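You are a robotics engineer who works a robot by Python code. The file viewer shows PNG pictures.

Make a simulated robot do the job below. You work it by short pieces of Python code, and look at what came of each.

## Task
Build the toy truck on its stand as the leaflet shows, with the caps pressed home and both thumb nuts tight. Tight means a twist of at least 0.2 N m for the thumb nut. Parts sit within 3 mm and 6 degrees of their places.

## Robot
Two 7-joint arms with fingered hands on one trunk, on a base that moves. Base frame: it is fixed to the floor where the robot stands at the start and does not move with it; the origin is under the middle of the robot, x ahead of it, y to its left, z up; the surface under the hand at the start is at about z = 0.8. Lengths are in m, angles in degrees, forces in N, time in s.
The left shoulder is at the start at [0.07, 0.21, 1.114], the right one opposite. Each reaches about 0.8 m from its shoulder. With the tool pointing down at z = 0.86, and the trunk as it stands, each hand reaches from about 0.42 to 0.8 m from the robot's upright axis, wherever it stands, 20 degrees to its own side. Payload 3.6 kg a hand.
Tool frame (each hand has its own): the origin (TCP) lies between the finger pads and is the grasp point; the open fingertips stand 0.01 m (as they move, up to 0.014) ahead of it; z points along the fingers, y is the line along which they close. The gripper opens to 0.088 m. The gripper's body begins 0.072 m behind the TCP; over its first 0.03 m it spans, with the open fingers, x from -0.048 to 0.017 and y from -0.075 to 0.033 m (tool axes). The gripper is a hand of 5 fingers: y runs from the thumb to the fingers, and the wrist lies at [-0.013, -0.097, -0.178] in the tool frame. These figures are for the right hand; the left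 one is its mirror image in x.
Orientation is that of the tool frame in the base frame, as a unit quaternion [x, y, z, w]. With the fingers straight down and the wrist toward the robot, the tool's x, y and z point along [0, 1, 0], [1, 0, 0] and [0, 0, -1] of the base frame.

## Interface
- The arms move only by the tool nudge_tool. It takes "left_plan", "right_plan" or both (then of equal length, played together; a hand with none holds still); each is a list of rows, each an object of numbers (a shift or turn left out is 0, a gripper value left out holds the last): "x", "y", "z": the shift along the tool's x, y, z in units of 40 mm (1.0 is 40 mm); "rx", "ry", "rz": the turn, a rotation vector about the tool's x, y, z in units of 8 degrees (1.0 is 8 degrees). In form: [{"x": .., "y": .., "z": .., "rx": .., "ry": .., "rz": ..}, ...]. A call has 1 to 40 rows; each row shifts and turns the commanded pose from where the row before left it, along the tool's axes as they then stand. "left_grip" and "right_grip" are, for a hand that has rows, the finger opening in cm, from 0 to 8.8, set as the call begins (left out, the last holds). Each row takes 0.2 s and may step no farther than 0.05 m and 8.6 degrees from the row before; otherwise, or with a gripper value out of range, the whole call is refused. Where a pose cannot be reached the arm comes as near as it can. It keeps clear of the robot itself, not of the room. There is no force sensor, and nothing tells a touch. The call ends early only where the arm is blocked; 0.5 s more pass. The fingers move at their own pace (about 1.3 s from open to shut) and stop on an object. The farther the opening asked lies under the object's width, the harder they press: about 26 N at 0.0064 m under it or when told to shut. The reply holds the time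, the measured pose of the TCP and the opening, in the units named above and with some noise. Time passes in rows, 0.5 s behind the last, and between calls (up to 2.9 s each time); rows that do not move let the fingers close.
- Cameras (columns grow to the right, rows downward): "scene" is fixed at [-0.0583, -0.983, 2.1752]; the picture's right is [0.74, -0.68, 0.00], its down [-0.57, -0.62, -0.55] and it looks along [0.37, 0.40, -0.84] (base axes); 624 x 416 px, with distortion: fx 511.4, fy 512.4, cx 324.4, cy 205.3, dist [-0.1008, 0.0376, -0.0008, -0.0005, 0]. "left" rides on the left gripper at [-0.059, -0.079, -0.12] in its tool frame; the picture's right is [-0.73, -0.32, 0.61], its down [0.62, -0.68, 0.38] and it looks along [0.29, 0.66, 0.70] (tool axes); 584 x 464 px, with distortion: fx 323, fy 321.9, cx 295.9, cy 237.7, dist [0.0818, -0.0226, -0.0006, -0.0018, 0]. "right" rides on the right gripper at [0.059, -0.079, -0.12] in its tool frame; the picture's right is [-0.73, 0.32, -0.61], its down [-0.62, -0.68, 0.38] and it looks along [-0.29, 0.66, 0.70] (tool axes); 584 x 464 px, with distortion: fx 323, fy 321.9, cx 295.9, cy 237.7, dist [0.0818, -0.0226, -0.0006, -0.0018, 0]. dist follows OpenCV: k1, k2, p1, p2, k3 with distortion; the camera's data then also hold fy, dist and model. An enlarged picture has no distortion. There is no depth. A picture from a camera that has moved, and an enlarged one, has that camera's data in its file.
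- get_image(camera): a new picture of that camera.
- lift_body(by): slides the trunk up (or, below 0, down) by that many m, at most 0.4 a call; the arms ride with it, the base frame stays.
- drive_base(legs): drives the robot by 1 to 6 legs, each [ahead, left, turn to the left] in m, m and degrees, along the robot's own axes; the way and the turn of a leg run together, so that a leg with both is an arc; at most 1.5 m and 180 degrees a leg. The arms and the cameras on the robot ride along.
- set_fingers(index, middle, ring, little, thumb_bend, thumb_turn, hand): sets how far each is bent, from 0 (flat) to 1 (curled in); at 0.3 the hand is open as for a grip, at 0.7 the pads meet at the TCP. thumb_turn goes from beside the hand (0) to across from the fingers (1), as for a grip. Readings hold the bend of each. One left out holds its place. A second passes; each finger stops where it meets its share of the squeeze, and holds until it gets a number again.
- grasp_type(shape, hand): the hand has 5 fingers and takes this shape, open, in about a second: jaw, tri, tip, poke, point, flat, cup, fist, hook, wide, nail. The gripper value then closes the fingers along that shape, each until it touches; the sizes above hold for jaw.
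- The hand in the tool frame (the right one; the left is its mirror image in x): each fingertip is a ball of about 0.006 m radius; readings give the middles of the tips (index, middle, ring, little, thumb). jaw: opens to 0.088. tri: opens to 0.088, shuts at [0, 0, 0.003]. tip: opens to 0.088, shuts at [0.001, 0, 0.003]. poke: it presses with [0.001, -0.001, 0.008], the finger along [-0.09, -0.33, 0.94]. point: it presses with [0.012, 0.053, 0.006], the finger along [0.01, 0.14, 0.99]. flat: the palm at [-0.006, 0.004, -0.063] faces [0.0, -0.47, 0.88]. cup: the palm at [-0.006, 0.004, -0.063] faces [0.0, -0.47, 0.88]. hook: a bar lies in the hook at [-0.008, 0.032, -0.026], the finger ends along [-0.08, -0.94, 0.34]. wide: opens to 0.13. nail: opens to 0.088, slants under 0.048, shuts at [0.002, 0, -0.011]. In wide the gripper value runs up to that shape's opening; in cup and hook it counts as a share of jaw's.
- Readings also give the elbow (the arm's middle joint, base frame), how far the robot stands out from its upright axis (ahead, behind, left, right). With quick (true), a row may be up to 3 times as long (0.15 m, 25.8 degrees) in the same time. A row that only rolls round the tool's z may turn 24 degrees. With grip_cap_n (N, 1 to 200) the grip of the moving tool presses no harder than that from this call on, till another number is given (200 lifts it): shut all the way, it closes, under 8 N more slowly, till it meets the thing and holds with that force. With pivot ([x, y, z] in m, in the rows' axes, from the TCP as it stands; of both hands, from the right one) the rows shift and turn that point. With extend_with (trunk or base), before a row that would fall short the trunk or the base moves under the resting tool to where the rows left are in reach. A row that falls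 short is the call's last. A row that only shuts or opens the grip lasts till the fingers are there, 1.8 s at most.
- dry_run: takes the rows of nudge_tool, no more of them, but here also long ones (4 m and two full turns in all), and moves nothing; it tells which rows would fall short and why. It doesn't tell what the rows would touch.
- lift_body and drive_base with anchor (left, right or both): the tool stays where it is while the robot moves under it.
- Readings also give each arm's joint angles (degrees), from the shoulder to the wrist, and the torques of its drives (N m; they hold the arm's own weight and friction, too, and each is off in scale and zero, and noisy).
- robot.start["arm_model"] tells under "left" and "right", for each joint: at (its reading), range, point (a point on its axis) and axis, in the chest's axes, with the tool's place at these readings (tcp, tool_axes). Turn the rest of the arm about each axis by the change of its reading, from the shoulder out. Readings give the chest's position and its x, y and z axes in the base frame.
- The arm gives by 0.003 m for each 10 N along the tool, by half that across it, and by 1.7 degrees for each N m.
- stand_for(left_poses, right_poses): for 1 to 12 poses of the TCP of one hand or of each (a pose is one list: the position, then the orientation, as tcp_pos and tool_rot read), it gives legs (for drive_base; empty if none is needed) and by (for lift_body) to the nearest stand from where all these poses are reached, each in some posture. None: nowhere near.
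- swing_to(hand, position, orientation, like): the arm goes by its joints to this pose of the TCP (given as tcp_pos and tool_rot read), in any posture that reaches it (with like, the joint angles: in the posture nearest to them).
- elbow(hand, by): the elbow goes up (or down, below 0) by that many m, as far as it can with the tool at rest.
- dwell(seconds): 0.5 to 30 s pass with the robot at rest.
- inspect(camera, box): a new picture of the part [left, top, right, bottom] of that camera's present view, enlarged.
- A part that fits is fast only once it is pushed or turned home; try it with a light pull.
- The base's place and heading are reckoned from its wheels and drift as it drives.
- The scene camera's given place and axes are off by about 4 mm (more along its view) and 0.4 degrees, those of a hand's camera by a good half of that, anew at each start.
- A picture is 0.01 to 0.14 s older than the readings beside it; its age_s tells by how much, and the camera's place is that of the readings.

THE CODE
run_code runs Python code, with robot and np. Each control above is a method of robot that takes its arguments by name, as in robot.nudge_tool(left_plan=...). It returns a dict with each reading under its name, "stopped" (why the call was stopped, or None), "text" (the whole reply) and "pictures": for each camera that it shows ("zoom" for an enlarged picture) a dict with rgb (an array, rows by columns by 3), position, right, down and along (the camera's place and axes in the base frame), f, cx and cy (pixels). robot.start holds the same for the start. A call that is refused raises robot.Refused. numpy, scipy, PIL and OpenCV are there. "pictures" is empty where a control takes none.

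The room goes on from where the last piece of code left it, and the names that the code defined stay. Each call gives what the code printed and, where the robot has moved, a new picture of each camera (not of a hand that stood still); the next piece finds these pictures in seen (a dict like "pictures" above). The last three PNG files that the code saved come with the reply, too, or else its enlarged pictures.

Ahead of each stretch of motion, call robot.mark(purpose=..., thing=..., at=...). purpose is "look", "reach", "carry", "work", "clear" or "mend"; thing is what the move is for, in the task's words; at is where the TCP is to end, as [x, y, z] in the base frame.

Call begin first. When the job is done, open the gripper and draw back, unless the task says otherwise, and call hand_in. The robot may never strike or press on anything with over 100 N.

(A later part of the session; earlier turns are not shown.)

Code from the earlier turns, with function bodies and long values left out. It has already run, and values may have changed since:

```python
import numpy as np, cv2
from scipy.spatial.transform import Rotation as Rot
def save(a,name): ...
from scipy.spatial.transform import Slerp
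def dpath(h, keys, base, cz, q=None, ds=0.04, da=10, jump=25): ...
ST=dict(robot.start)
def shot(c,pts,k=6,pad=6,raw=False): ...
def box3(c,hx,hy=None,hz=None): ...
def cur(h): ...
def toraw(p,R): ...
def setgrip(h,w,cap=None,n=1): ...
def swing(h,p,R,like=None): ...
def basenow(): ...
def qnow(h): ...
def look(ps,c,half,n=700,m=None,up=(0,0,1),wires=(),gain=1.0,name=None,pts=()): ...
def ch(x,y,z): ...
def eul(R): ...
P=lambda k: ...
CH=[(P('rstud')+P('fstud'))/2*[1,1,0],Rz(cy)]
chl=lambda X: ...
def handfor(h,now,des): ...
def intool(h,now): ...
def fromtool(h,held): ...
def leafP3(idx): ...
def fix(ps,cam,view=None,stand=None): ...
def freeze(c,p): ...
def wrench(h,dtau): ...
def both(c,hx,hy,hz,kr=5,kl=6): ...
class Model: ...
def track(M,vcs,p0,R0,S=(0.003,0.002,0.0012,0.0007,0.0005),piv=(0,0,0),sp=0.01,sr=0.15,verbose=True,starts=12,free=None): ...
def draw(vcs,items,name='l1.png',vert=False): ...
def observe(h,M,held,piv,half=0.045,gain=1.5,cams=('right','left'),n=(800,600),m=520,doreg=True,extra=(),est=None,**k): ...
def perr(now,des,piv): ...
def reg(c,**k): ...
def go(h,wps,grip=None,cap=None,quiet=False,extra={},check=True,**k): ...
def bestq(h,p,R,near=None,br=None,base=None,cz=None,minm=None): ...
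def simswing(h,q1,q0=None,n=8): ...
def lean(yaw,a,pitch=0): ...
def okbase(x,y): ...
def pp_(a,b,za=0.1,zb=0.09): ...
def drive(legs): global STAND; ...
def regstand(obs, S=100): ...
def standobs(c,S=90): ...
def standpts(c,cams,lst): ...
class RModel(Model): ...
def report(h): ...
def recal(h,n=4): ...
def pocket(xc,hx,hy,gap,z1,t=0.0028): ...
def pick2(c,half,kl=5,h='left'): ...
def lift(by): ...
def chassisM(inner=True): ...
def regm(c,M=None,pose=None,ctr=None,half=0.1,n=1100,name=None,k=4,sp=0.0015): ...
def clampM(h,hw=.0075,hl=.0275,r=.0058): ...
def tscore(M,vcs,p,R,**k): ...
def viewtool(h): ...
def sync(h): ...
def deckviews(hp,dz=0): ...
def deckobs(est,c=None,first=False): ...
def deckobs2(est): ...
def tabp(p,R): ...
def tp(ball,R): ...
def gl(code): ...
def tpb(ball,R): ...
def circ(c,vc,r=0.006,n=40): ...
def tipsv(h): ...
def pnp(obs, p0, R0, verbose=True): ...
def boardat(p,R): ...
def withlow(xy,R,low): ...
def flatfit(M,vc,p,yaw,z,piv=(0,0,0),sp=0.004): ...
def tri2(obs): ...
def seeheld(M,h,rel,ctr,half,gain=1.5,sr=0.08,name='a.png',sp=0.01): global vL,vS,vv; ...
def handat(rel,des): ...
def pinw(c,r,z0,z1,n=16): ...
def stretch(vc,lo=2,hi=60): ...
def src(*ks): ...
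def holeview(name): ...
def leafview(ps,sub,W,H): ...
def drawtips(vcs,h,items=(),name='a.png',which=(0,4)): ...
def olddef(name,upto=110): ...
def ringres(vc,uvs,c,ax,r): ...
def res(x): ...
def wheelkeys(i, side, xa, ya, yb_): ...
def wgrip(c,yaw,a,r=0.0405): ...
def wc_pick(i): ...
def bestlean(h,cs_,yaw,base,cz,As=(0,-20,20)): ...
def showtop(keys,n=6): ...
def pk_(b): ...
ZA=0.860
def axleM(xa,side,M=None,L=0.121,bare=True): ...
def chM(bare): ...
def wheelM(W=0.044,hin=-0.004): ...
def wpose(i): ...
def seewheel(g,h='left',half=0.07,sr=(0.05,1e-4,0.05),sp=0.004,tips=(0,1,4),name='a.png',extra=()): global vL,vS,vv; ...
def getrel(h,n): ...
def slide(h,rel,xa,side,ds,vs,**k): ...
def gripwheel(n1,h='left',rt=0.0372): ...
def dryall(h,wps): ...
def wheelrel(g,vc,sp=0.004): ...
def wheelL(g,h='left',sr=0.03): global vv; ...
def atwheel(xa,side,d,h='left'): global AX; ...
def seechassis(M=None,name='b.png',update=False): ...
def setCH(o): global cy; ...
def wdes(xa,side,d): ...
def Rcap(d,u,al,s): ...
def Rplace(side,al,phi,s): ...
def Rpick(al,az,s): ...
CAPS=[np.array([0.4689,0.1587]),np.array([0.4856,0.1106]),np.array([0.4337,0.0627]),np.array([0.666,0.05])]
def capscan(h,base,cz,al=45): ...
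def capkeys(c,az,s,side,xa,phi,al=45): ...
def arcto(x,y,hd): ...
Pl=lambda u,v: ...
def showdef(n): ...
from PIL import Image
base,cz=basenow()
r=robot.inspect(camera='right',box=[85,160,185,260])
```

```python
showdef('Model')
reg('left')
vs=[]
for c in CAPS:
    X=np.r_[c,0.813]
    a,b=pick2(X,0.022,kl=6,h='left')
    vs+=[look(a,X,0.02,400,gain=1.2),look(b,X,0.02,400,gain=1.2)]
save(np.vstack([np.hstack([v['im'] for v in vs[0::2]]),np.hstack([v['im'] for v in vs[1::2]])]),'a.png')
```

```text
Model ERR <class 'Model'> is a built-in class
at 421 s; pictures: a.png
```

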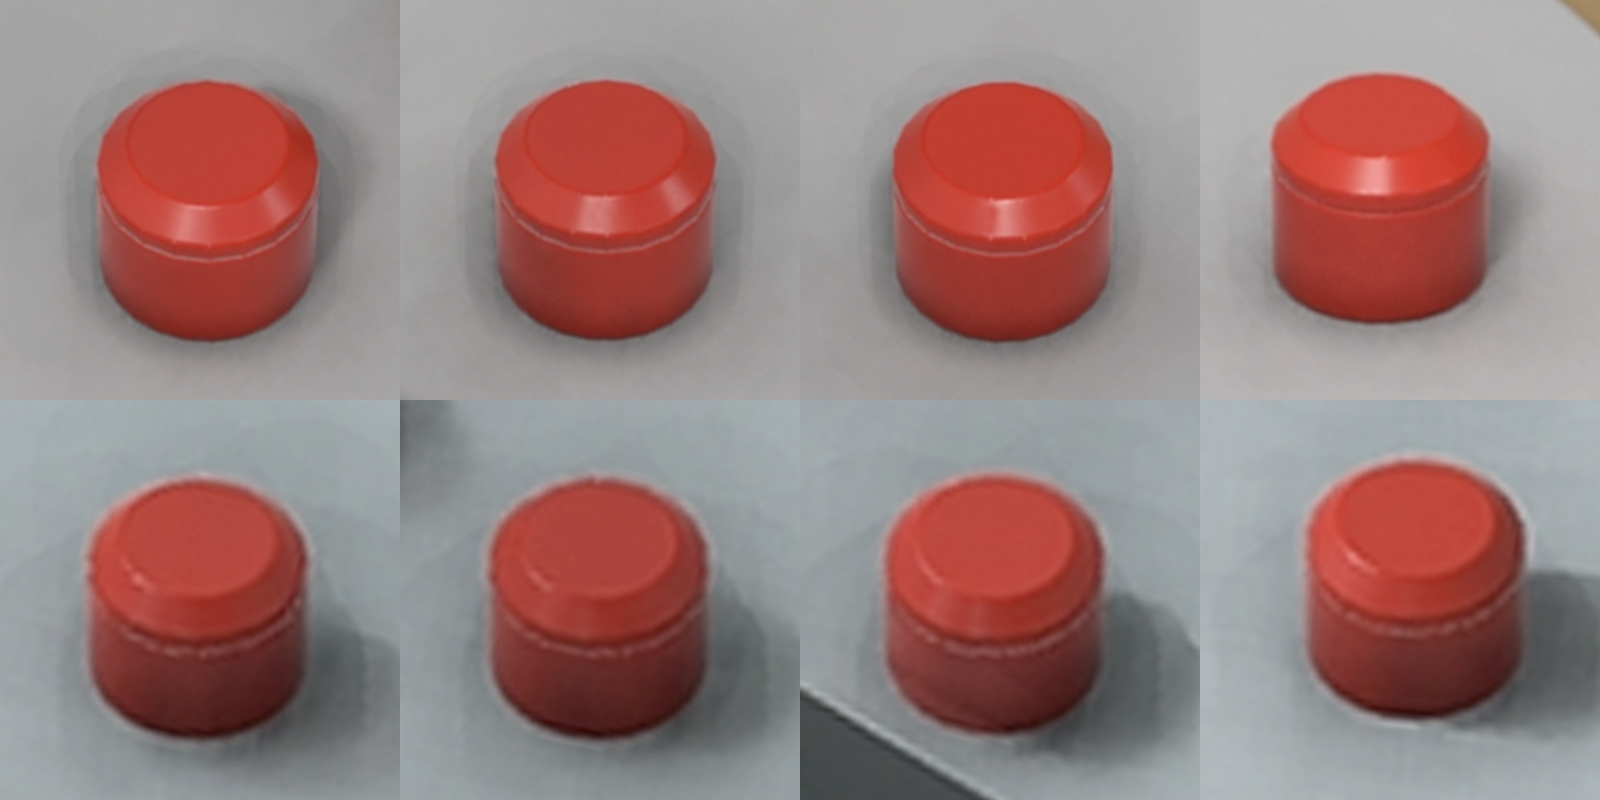

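```python
def capM(r=0.011,rt=0.008,H=0.019,hc=0.015):
    return Model().tube((0,0,0.001),(0,0,hc-0.001),r,10).ring((0,0,H),rt,2,1,24).ring((0,0,hc),r,2,1,28).ring((0,0,0),r,2,-1,28,True)
for H,hc in [(0.018,0.014),(0.018,0.015),(0.019,0.015),(0.019,0.016),(0.020,0.016),(0.0185,0.0145)]:
    M=capM(H=H,hc=hc); print(H,hc)
    o=track(M,vs[0:2],np.r_[CAPS[0],0.8035],np.eye(3),sr=1e-4,sp=0.003,starts=6,S=(0.0012,0.0007,0.0005,0.0003))
```

```text
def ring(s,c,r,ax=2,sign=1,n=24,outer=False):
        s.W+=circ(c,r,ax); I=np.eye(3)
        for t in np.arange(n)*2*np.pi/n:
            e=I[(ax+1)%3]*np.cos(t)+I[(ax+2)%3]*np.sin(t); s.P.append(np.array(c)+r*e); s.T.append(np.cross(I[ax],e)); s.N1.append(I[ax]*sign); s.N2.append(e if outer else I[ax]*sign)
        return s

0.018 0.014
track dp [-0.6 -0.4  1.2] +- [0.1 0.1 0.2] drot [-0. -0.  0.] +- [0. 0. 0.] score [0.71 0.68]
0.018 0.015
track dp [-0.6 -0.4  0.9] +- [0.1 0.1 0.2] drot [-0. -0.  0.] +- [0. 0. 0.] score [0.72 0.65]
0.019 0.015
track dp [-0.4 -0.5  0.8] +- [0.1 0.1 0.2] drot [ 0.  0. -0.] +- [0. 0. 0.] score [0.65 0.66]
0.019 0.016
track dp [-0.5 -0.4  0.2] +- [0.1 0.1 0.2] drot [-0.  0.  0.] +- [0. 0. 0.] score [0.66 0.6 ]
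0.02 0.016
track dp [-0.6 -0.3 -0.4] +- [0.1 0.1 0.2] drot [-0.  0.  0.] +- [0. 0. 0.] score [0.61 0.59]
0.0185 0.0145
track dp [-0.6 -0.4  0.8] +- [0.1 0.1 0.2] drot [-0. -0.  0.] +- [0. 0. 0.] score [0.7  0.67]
at 421 s; pictures: none, as the robot has not moved
```

```python
MK=capM(H=0.018,hc=0.015)
KP=[]
for i in range(4):
    o=track(MK,vs[2*i:2*i+2],np.r_[CAPS[i],0.804],np.eye(3),sr=1e-4,sp=0.003,starts=8,S=(0.002,0.0012,0.0007,0.0005,0.0003)); KP.append(o[0]); print(np.round(o[0],4))
    draw(vs[2*i:2*i+2],[(MK,*o)],'b.png')
save(np.vstack([np.hstack([v['im'] for v in vs[0::2]]),np.hstack([v['im'] for v in vs[1::2]])]),'a.png')
Rk=Rpick(45,-150,-1); pk=tpb([*KP[0][:2],0.8125],Rk)
hov=pk-Rk[:,2]*0.02+[0,0,0.035]
print(hov)
q1=bestq('left',hov,Rk,near=[20,35,-65,91,-22,-26,10],br=3)
simswing('left',q1)
```

```text
track dp [-0.6 -0.5  0.4] +- [0.1 0.1 0.2] drot [-0. -0.  0.] +- [0. 0. 0.] score [0.72 0.65]
[0.4683 0.1582 0.8044]
track dp [-0.3 -0.3  0.2] +- [0.1 0.1 0.2] drot [0. 0. 0.] +- [0. 0. 0.] score [0.71 0.65]
[0.4853 0.1103 0.8042]
track dp [-0.6  0.4  0.6] +- [0.1 0.1 0.2] drot [-0. -0.  0.] +- [0. 0. 0.] score [0.72 0.64]
[0.4331 0.0631 0.8046]
track dp [2.6 1.  0.3] +- [0.2 0.1 0.2] drot [-0.  0. -0.] +- [0. 0. 0.] score [0.68 0.67]
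[0.6686 0.051  0.8043]
[0.4526 0.1501 0.8652]
posture [ 21.  46. -69. 104. -16. -31.   8.] margin 40 branch 3
[0.358 0.246 0.983] z [ 0.01 -0.   -1.  ] low [0.391 0.201 0.974] far x [0.416 0.254 1.014]
[0.375 0.205 0.982] z [ 0.16 -0.14 -0.98] low [0.344 0.248 0.963] far x [0.429 0.21  1.021]
[0.397 0.174 0.985] z [ 0.33 -0.23 -0.91] low [0.373 0.217 0.956] far x [0.443 0.18  1.033]
[0.421 0.155 0.985] z [ 0.49 -0.26 -0.83] low [0.402 0.197 0.952] far x [0.457 0.163 1.04 ]
[0.443 0.147 0.979] z [ 0.62 -0.21 -0.76] low [0.427 0.188 0.944] far x [0.471 0.155 1.039]
[0.461 0.146 0.963] z [ 0.69 -0.09 -0.72] low [0.444 0.188 0.93 ] far x [0.486 0.098 0.98 ]
[0.469 0.148 0.937] z [ 0.71  0.06 -0.7 ] low [0.45  0.194 0.91 ] far x [0.498 0.101 0.948]
[0.467 0.151 0.903] z [ 0.68  0.22 -0.7 ] low [0.444 0.199 0.885] far x [0.498 0.103 0.904]
[0.453 0.15  0.865] z [ 0.61  0.35 -0.71] low [0.482 0.103 0.853] far x [0.482 0.103 0.853]
at 421 s; pictures: b.png, a.png
```

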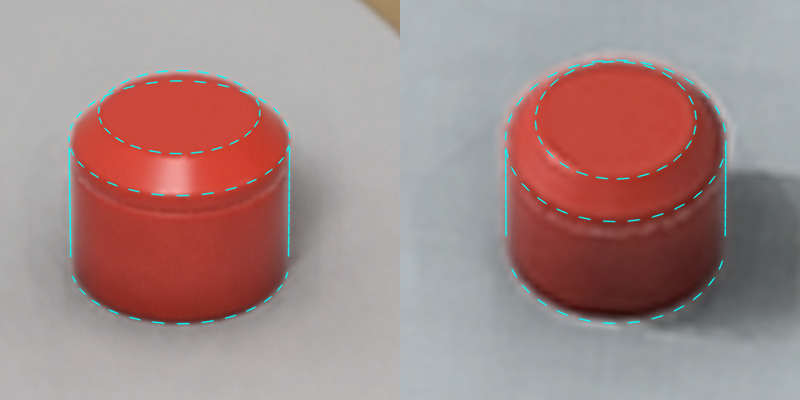

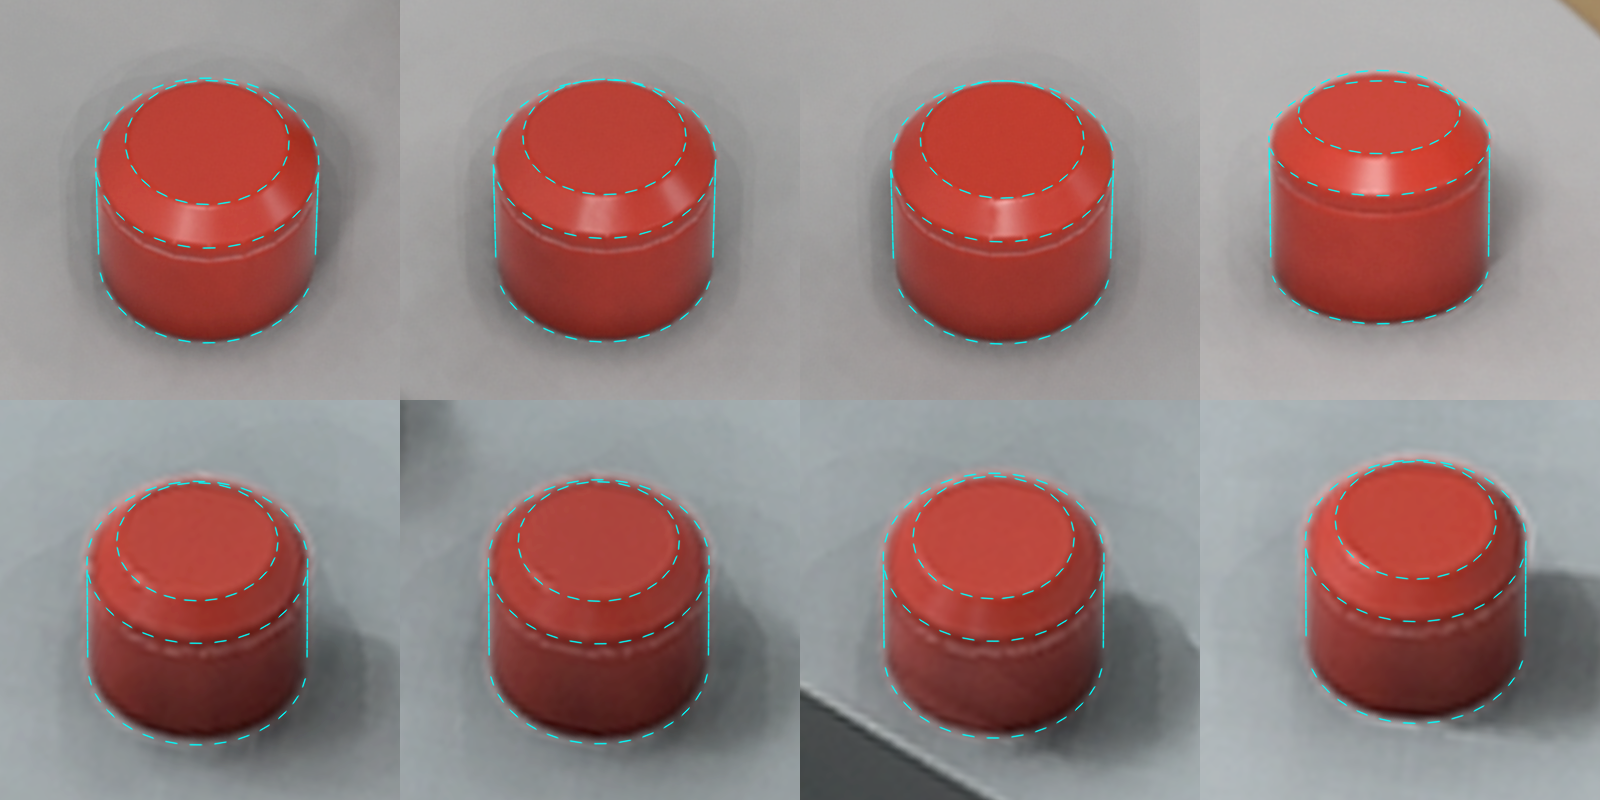

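```python
robot.mark(purpose='reach',thing='first red cap',at=[float(v) for v in toraw(pk,Rk)[0]])
swing('left',hov,Rk,like=q1)
print(np.degrees(qnow('left')).round())
X=KP[0]+[0,0,0.01]
print('viewtool',viewtool('left'),cur('left')[0])
a,b=pick2(X+[0,0,0.02],0.07,kl=3,h='left'); vv=[look(a,X+[0,0,0.02],0.07,700,gain=1.3),look(b,X+[0,0,0.02],0.07,700,gain=1.3)]
drawtips(vv,'left',[(MK,KP[0],np.eye(3)),(MK,KP[1],np.eye(3))])
```

```text
left t 424.6 at [0.4534 0.1492 0.8653] err mm [ 0.7 -0.9  0.1] deg [0.06 0.05 0.13] grip 0.0763 q [21.4, 43.9, -69.0, 103.2, -15.1, -31.0, 6.5] cz 1.3316
[ 21.  44. -69. 103. -15. -31.   6.]
viewtool [0.4531 0.1486 0.8658] [0.4526 0.1501 0.8652]
at 426 s; pictures: scene, left, a.png
```

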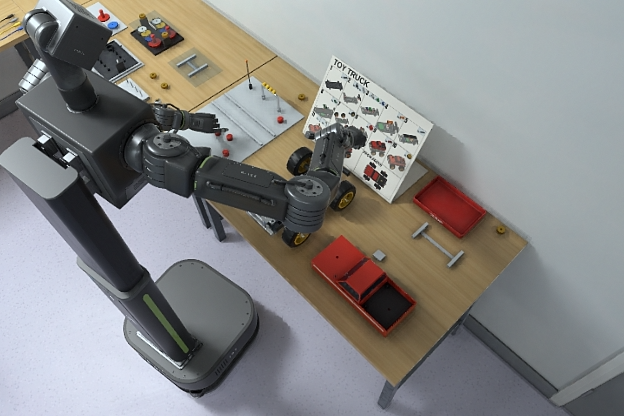

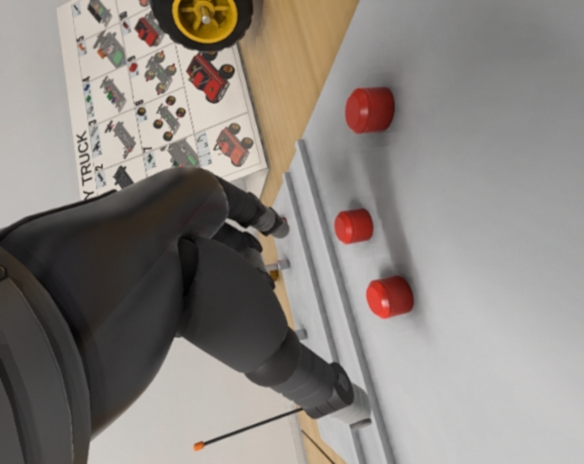

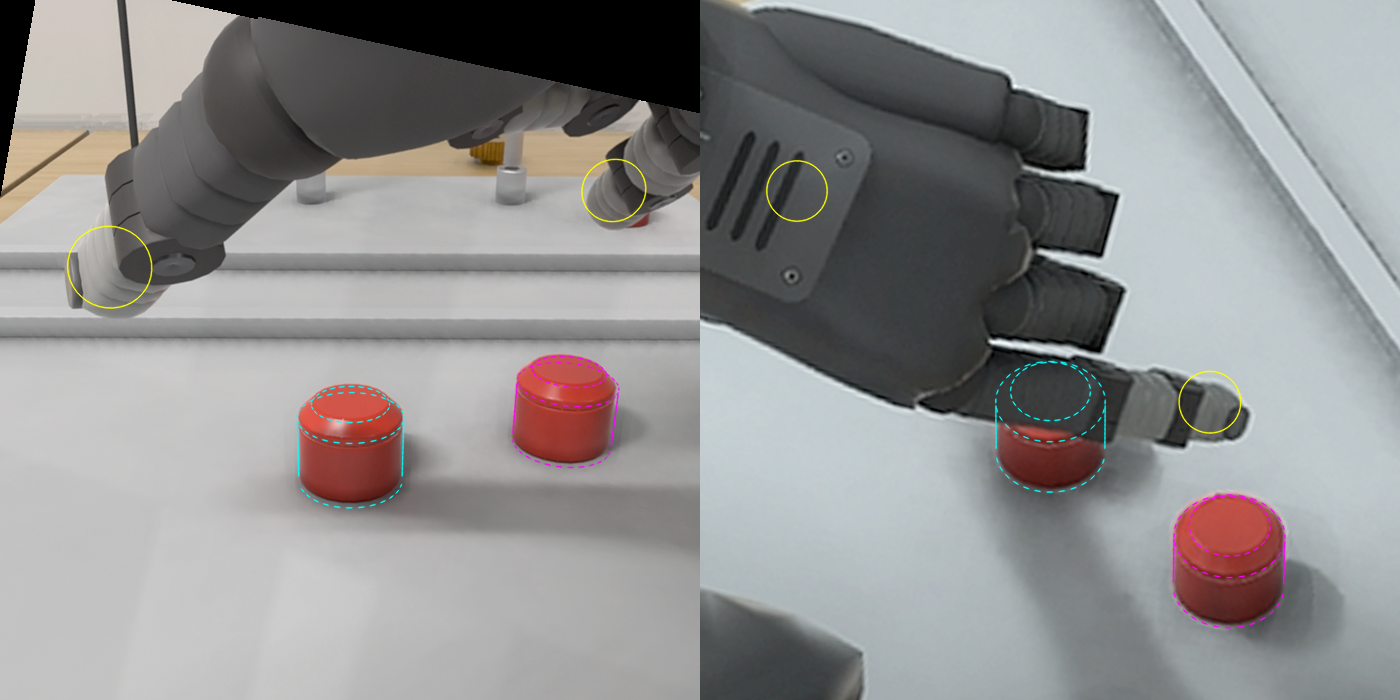

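```python
reg('left')
print('viewtool',viewtool('left'),cur('left')[0])
T=tipsv('left')
a=shot('left',box3(X+[0,0,0.02],0.07,0.07,0.05),k=4)
vv=[look(a,KP[0]+[0,0,0.01],0.02,500,gain=1.3),look(a,KP[1]+[0,0,0.01],0.02,500,gain=1.3),look(a,KP[2]+[0,0,0.01],0.02,500,gain=1.3)]
a=shot('left',box3(KP[2]+[0,0,0.01],0.02),k=4); vv[2]=look(a,KP[2]+[0,0,0.01],0.02,500,gain=1.3)
draw(vv,[(MK,KP[i],np.eye(3)) for i in range(3)],'a.png')
a,b=pick2(T[0],0.02,kl=5)
v2=[look(a,T[0],0.02,500,gain=1.6),look(b,T[0],0.02,500,gain=1.6),look(shot('left',box3(T[4],0.02),k=4),T[4],0.02,500,gain=1.6)]
drawtips(v2,'left',name='b.png'); print(T, ST['left_fingertips'])
```

```text
_tmp 196 leaflet points
reg left [-0.02 -0.11 -1.39  0.09 -0.06 -0.02] cost 7.8
viewtool [0.4518 0.1488 0.8661] [0.4526 0.1501 0.8652]
[[0.4774 0.1072 0.8649]
 [0.4305 0.1397 0.8996]
 [0.4324 0.1455 0.9139]
 [0.4341 0.1469 0.9238]
 [0.4275 0.1928 0.8656]] [[0.0002, 0.0488, 0.0018], [0.0074, -0.0028, -0.04], [0.0208, -0.0068, -0.0469], [0.0293, -0.0072, -0.0524], [0.0003, -0.0503, 0.001]]
at 434 s; pictures: a.png, b.png
```

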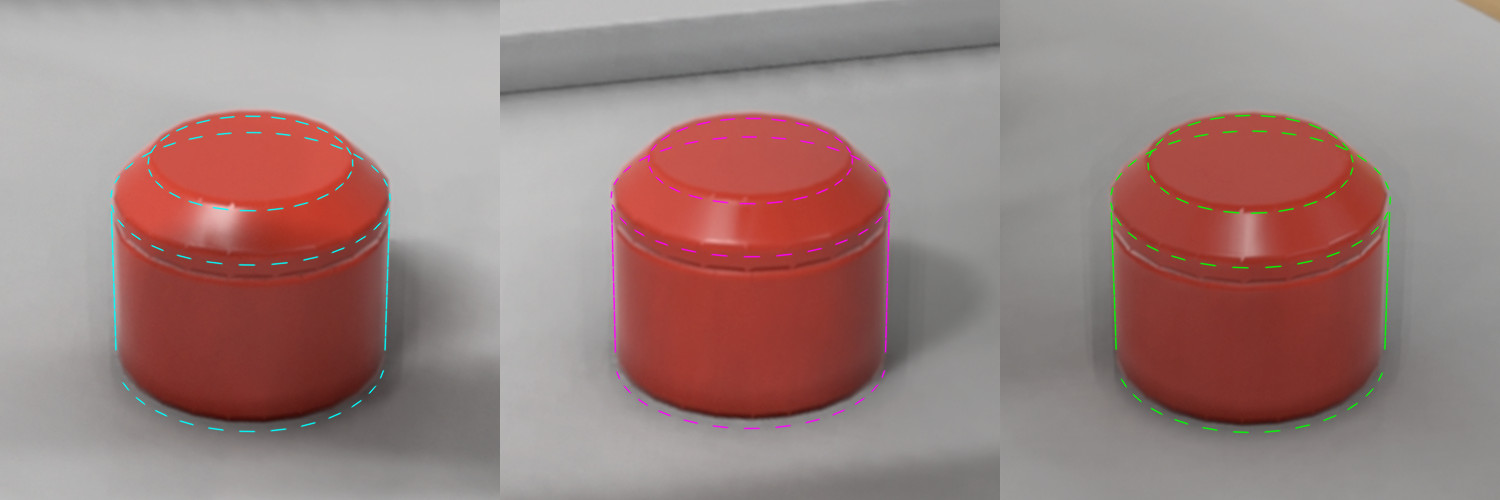

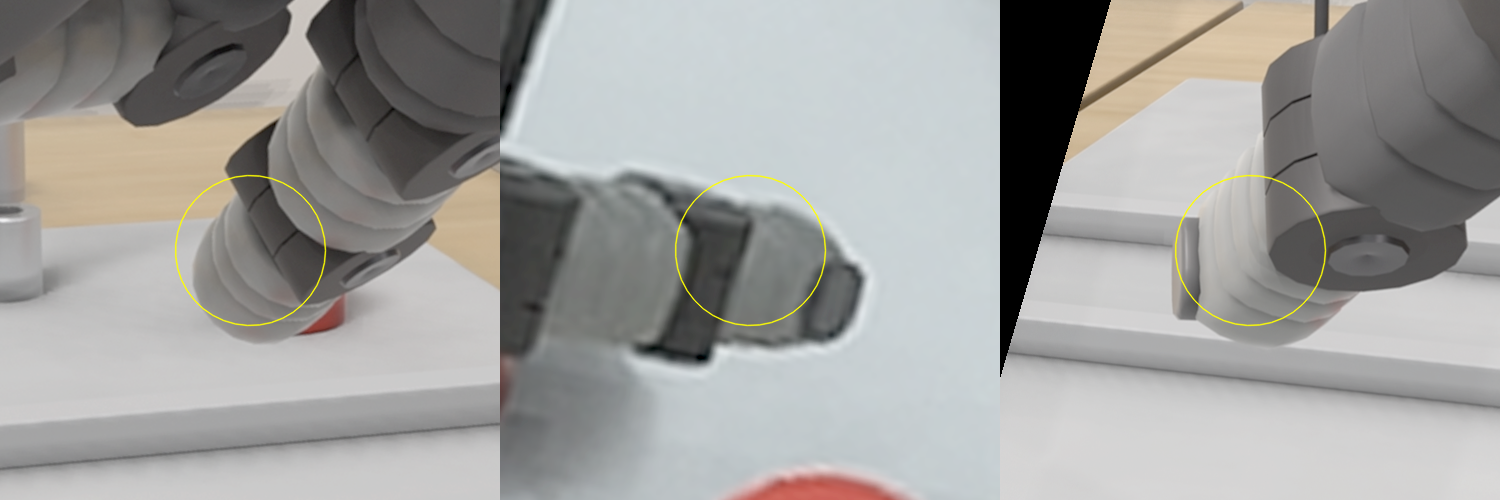

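```python
BOL=np.array([-0.0012,-0.0005,0.0048])
off=cur('left')[0]-viewtool('left')
pk=np.r_[KP[0][:2],0.8128]-Rk@BOL+off
go('left',[(pk-Rk[:,2]*0.006+[0,0,0.018],Rk,0.012),(pk,Rk,0.008)],grip=0.036)
reg('left'); print('viewtool',viewtool('left'),cur('left')[0])
X=KP[0]+[0,0,0.009]
a,b=pick2(X,0.04,kl=4); vv=[look(a,X,0.04,750,gain=1.4),look(b,X,0.04,750,gain=1.4)]
T=drawtips(vv,'left',[(MK,KP[0],np.eye(3))]); print(T[[0,4]],T[[0,4]].mean(0),ST['left_fingertips'])
```

```text
left t 438.4 at [0.4674 0.1593 0.8164] err mm [0.2 1.4 0.2] deg [0.06 0.05 0.13] grip 0.0348 q [18.9, 37.9, -65.9, 89.6, -20.8, -22.1, 8.5] cz 1.3316
_tmp 195 leaflet points
reg left [ 0.34  0.77 -1.62  0.07 -0.07  0.05] cost 11.2
viewtool [0.4654 0.1573 0.8172] [0.4672 0.1578 0.8162]
[[0.4802 0.1384 0.8146]
 [0.4549 0.1792 0.8157]] [0.4675 0.1588 0.8152] [[0.0005, 0.0238, 0.0042], [0.0074, -0.0032, -0.0391], [0.0208, -0.0068, -0.0469], [0.0293, -0.0072, -0.0524], [0.0002, -0.0242, 0.0024]]
at 438 s; pictures: scene, left, a.png
```

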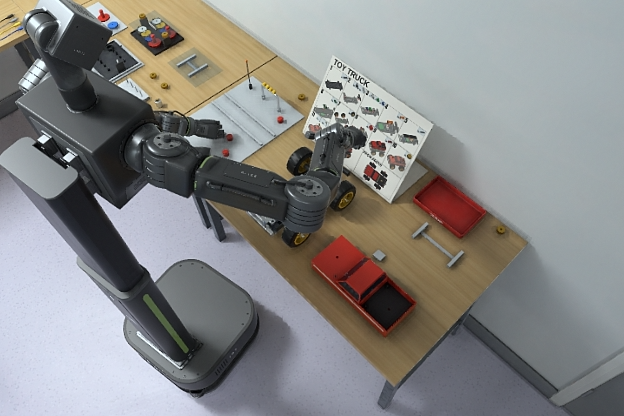

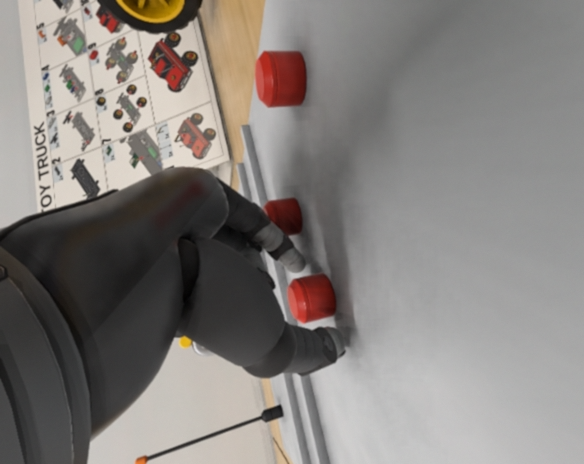

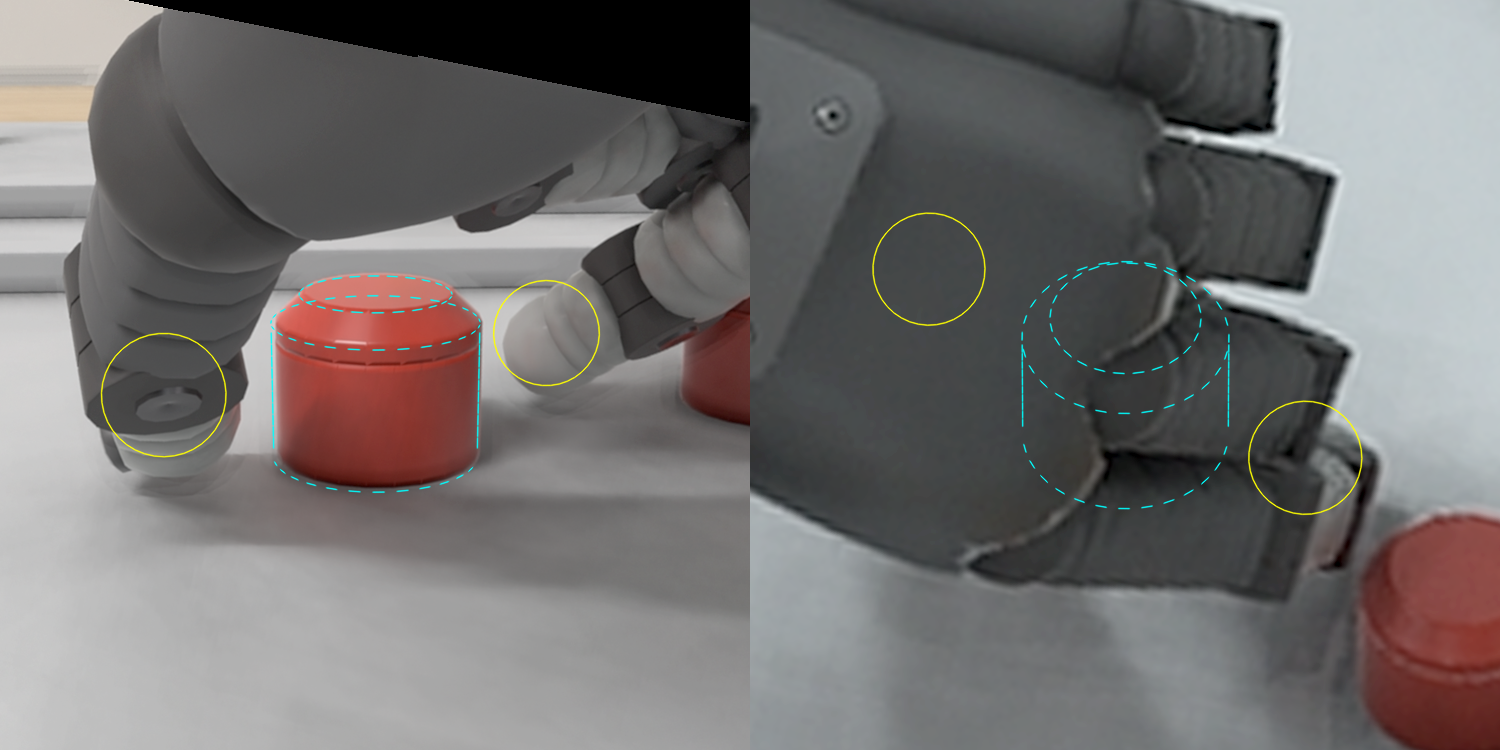

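```python
setgrip('left',0.0,cap=12)
reg('left'); print('viewtool',viewtool('left'),cur('left')[0])
a,b=pick2(X,0.03,kl=5); vv=[look(a,X,0.03,900,gain=1.4)]
o=track(MK,vv,KP[0],np.eye(3),piv=(0,0,0.009),sr=0.03,sp=0.001,starts=8,S=(0.0012,0.0007,0.0005,0.0003))
T=drawtips(vv,'left',[(MK,*o)]); print(T[[0,4]],T[[0,4]].mean(0))
```

```text
left t 440.1 at [0.4676 0.159  0.8166] err mm [0.4 1.1 0.4] deg [0.06 0.05 0.13] grip 0.0154 q [18.9, 37.9, -65.9, 89.6, -20.8, -22.1, 8.5] cz 1.3316
  tips [[-0.0025, 0.0118, 0.0034], [0.007, -0.003, -0.0452], [0.0202, -0.0059, -0.0511], [0.03, -0.0073, -0.0555], [0.0003, -0.0163, 0.0015]] bend [0.64, 0.97, 0.99, 0.99, 0.61, 1.0]
_tmp 195 leaflet points
reg left [ 0.41  0.78 -1.6   0.06 -0.07  0.05] cost 11.2
viewtool [0.4656 0.1569 0.8174] [0.4672 0.1578 0.8162]
track dp [ 0.2 -0.   0.4] +- [1.5 0.3 0.5] drot [ 1.1  1.2 -0. ] +- [1.5 1.3 3.4] score [0.45]
[[0.472  0.147  0.8132]
 [0.4585 0.1717 0.8165]] [0.4653 0.1594 0.8149]
at 440 s; pictures: scene, left, a.png
```

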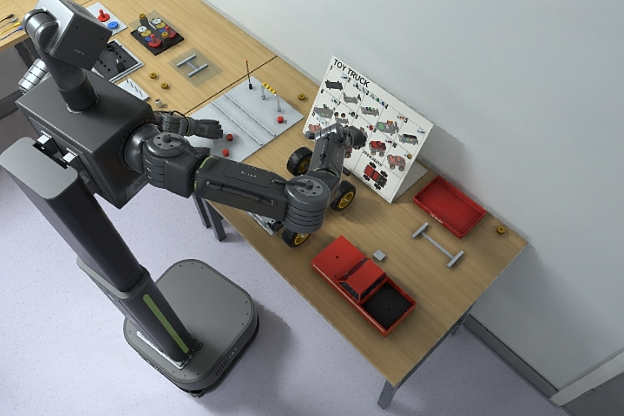

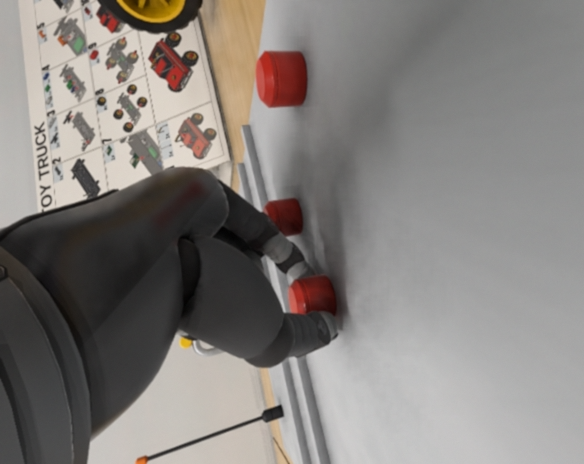

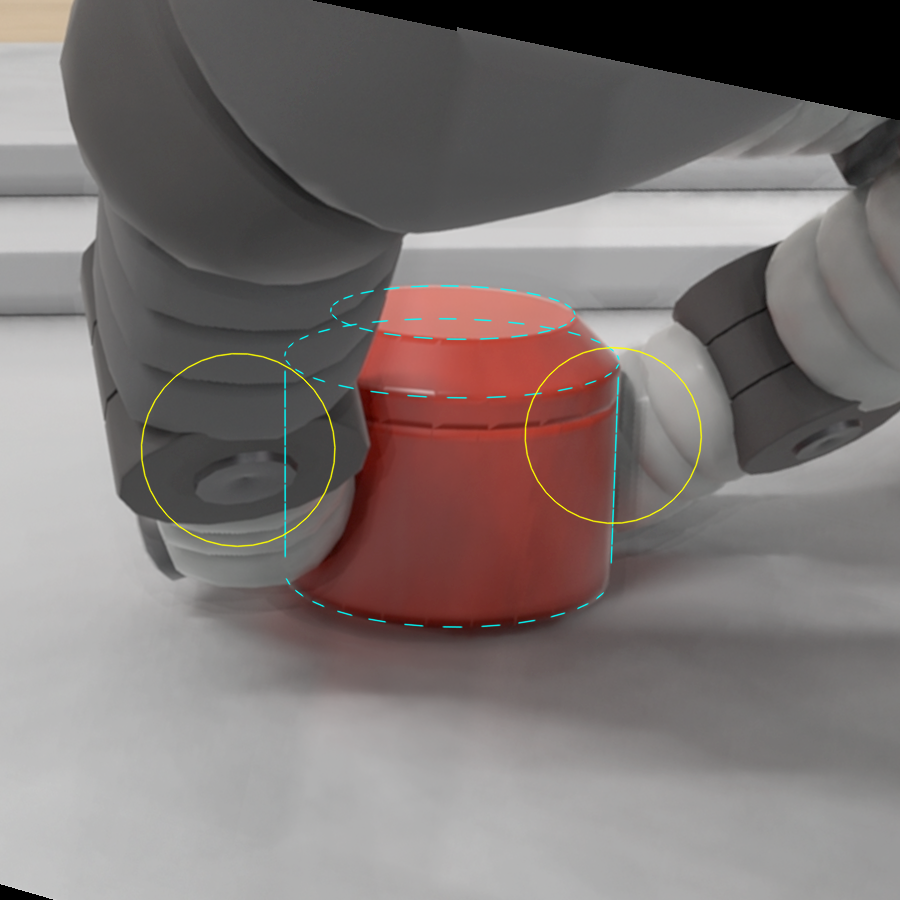

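```python
relK=getrel('left',o); print(relK[0],relK[1][:,2])
def alignR(a,b):
    v=np.cross(a,b); s=np.linalg.norm(v)
    return np.eye(3) if s<1e-9 else Rot.from_rotvec(v/s*np.arctan2(s,a@b)).as_matrix()
def capdes(rel,Rn,xa,side,ym,dx=0,dz=0):
    ax=CH[1]@np.array([0,side,0.]); R=alignR(Rn@rel[1][:,2],ax)@Rn
    return ch(xa+dx,side*ym,ZA+0.0005+dz)-R@rel[0],R
Rn=Rplace(1,45,15,-1)
pp1,Rp1=capdes(relK,Rn,0.092,1,0.143)
p0,R0=cur('left')
Sx=Slerp([0,1],Rot.from_matrix([R0,Rp1]))
wps=[(p0+[0,0,0.025],R0,0.012),(np.array([0.50,0.05,0.895]),Sx(0.5).as_matrix(),0.035),(pp1+[-0.005,0.03,0.008],Rp1,0.035),(pp1,Rp1,0.015)]
if dryall('left',wps):
    robot.mark(purpose='carry',thing='first red cap',at=[float(v) for v in toraw(*capdes(relK,Rn,0.092,1,0.112))[0]])
    go('left',wps)
    print('viewtool',viewtool('left'),cur('left')[0])
    X=ch(0.092,0.135,ZA)
    a,b=pick2(X,0.06,kl=3); vv=[look(a,X,0.06,750,gain=1.4),look(b,X,0.06,750,gain=1.4)]
    g=(viewtool('left')+cur('left')[1]@relK[0],cur('left')[1]@relK[1])
    draw(vv,[(MK,*g),(axleM(0.092,1),*CH)],'a.png')
```

```text
[-0.0067  0.0001  0.0111] [ 0.7134  0.0269 -0.7002]
19 rows: every row is in reach | left fingertips at the last pose, as now bent (base frame): [[0.583, -0.116, 0.865], [0.559, -0.076, 0.889], [0.557, -0.062, 0.883], [0.557, -0.052, 0.88], [0.555, -0.114, 0.858]]
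left t 444.3 at [ 0.5719 -0.1097  0.8634] err mm [ 0.1  0.1 -0.1] deg [ 0.14  0.01 -0.14] grip 0.0149 q [29.0, 0.3, -59.5, 53.8, 36.0, -4.4, 37.7] cz 1.332
viewtool [ 0.5719 -0.1111  0.8635] [ 0.5718 -0.1097  0.8635]
at 444 s; pictures: scene, left, a.png
```

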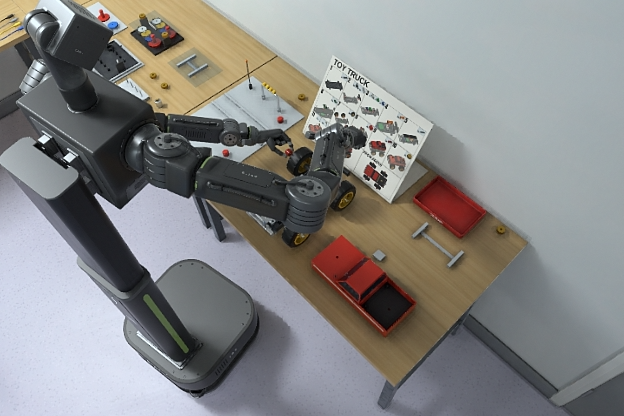

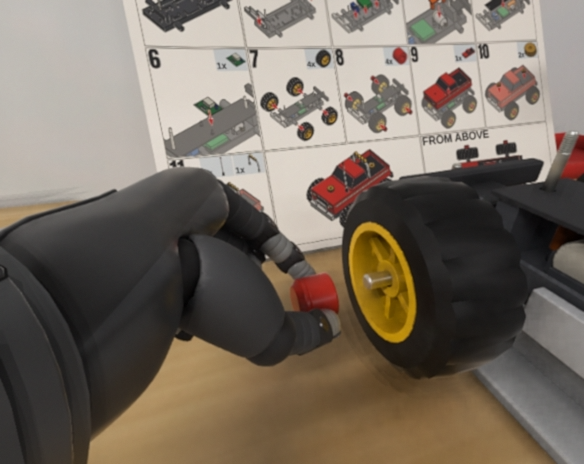

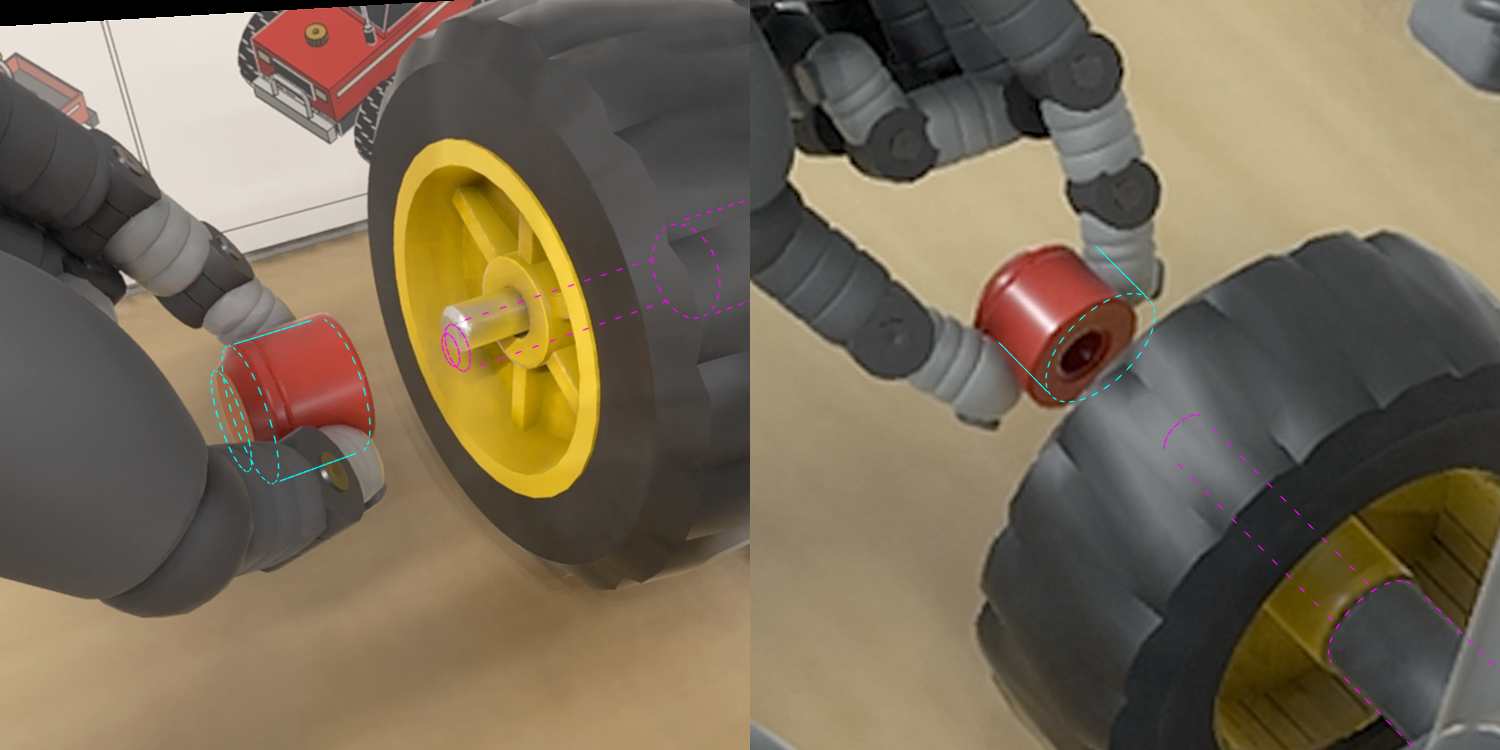

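```python
reg('left'); print('viewtool',viewtool('left'),cur('left')[0])
g=(viewtool('left')+cur('left')[1]@relK[0],cur('left')[1]@relK[1])
Xc=g[0]+g[1][:,2]*0.008
a,b=pick2(Xc,0.025,kl=6); vk=[look(a,Xc,0.018,700,gain=1.3),look(b,Xc,0.018,700,gain=1.6)]
MK2=capM(H=0.018,hc=0.015).ring((0,0,0),0.0052,2,-1,20)
nk=track(MK2,vk,*g,piv=(0,0,0.005),sr=0.05,sp=0.002,starts=12,S=(0.002,0.0012,0.0007,0.0005,0.0003))
draw(vk,[(MK2,*nk)],'a.png'); print(chl(nk[0]),CH[1].T@nk[1][:,2])
Xa=ch(0.092,0.115,ZA)
a=shot('left',box3(Xa,0.035),k=6); va=look(a,Xa,0.036,1100,gain=1.2)
MA=Model().tube((0.092,0.111,ZA),(0.092,0.119,ZA),0.004,10).ring((0.092,0.121,ZA),0.0028,1,1,12).ring((0.092,0.1197,ZA),0.004,1,1,16,True)
draw([va],[(MA,*CH)],'b.png')
```

```text
_tmp 162 leaflet points
reg left [-0.21  2.37 -1.2  -0.14  0.02  0.1 ] cost 18.2
viewtool [ 0.5698 -0.1102  0.8621] [ 0.5718 -0.1097  0.8635]
track dp [-1.1 -0.5  1.2] +- [0.2 0.2 0.2] drot [-1.6 -0.  -0.3] +- [1.  5.7 1. ] score [0.44 0.62]
[0.0889 0.142  0.8604] [ 0.0059  0.9996 -0.0277]
at 444 s; pictures: a.png, b.png
```

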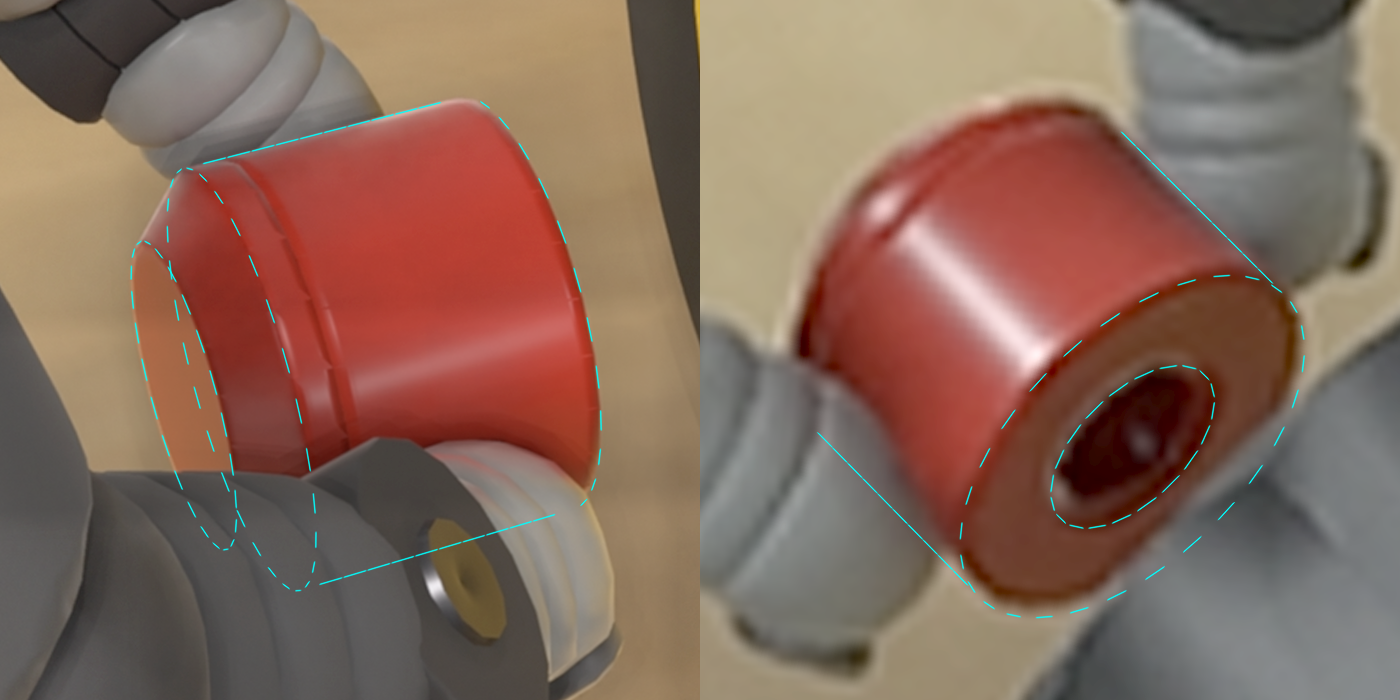

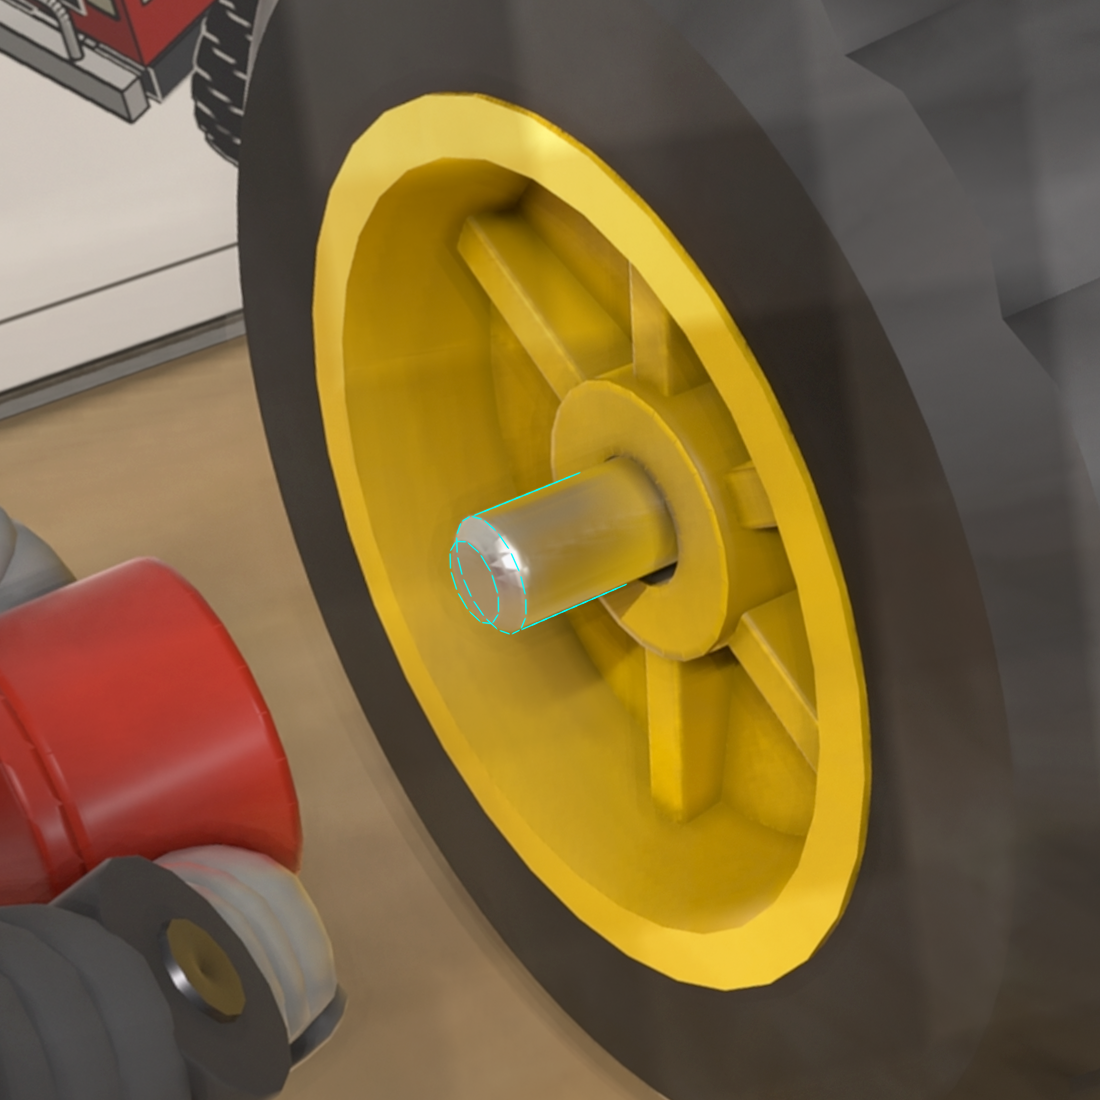

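```python
relK=getrel('left',nk); print(relK[0],relK[1][:,2])
def capmove(h,rel,xa,side,ym,dx=0,dz=0,v=0.008,**k):
    off=cur(h)[0]-viewtool(h)
    p,R=capdes(rel,cur(h)[1],xa,side,ym,dx,dz-0.0005)
    return go(h,[(p+off,R,v)],**k)
def capsee(h,rel,xa,side,doreg=True,half=0.022,trk=True):
    global vk,nk
    if doreg: reg(h)
    g=(viewtool(h)+cur(h)[1]@rel[0],cur(h)[1]@rel[1]); Xc=(g[0]+g[1][:,2]*0.004)
    a=shot(h,box3(Xc,half*1.1),k=6); vk=[look(a,Xc,half,900,gain=1.3)]
    ray_=Xc-vk[0]['position']; ray_/=np.linalg.norm(ray_)
    MA=Model().tube((xa,side*0.111,ZA),(xa,side*0.119,ZA),0.004,10).ring((xa,side*0.121,ZA),0.0028,1,side,12).ring((xa,side*0.1197,ZA),0.004,1,side,16,True).ring((xa,side*0.1085,ZA-0.0003),0.0088,1,side,20)
    print('by grip',np.round(chl(g[0]),4),np.round(CH[1].T@g[1][:,2],3))
    nk=g
    if trk:
        nk=track(MK2,vk,*g,piv=(0,0,0.009),sr=0.05,sp=0.0004,starts=10,S=(0.0012,0.0007,0.0005,0.0003))
        print('tracked',np.round(chl(nk[0]),4),np.round(CH[1].T@nk[1][:,2],3))
    draw(vk,[(MK2,*nk),(MA,*CH)],'a.png'); return nk
capmove('left',relK,0.092,1,0.1235)
capsee('left',relK,0.092,1)
```

```text
[-0.0081 -0.0006  0.0103] [ 0.733   0.0255 -0.6798]
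left t 445.8 at [ 0.5763 -0.1293  0.8625] err mm [ 1.1 -1.1 -1. ] deg [ 0.1   0.06 -0.2 ] grip 0.0149 q [27.5, -4.3, -54.5, 51.2, 31.2, -6.4, 35.3] cz 1.332
_tmp 151 leaflet points
reg left [-0.5   2.72 -1.58 -0.12  0.    0.02] cost 20.3
by grip [0.092  0.1236 0.86  ] [ 0.  1. -0.]
track dp [-0.  -0.  -0.1] +- [0.6 0.2 0.5] drot [ 0.2  0.  -0.6] +- [1.5 5.7 1.4] score [0.45]
tracked [0.0919 0.1236 0.8599] [0.01  1.    0.003]
at 446 s; pictures: scene, left, a.png
```

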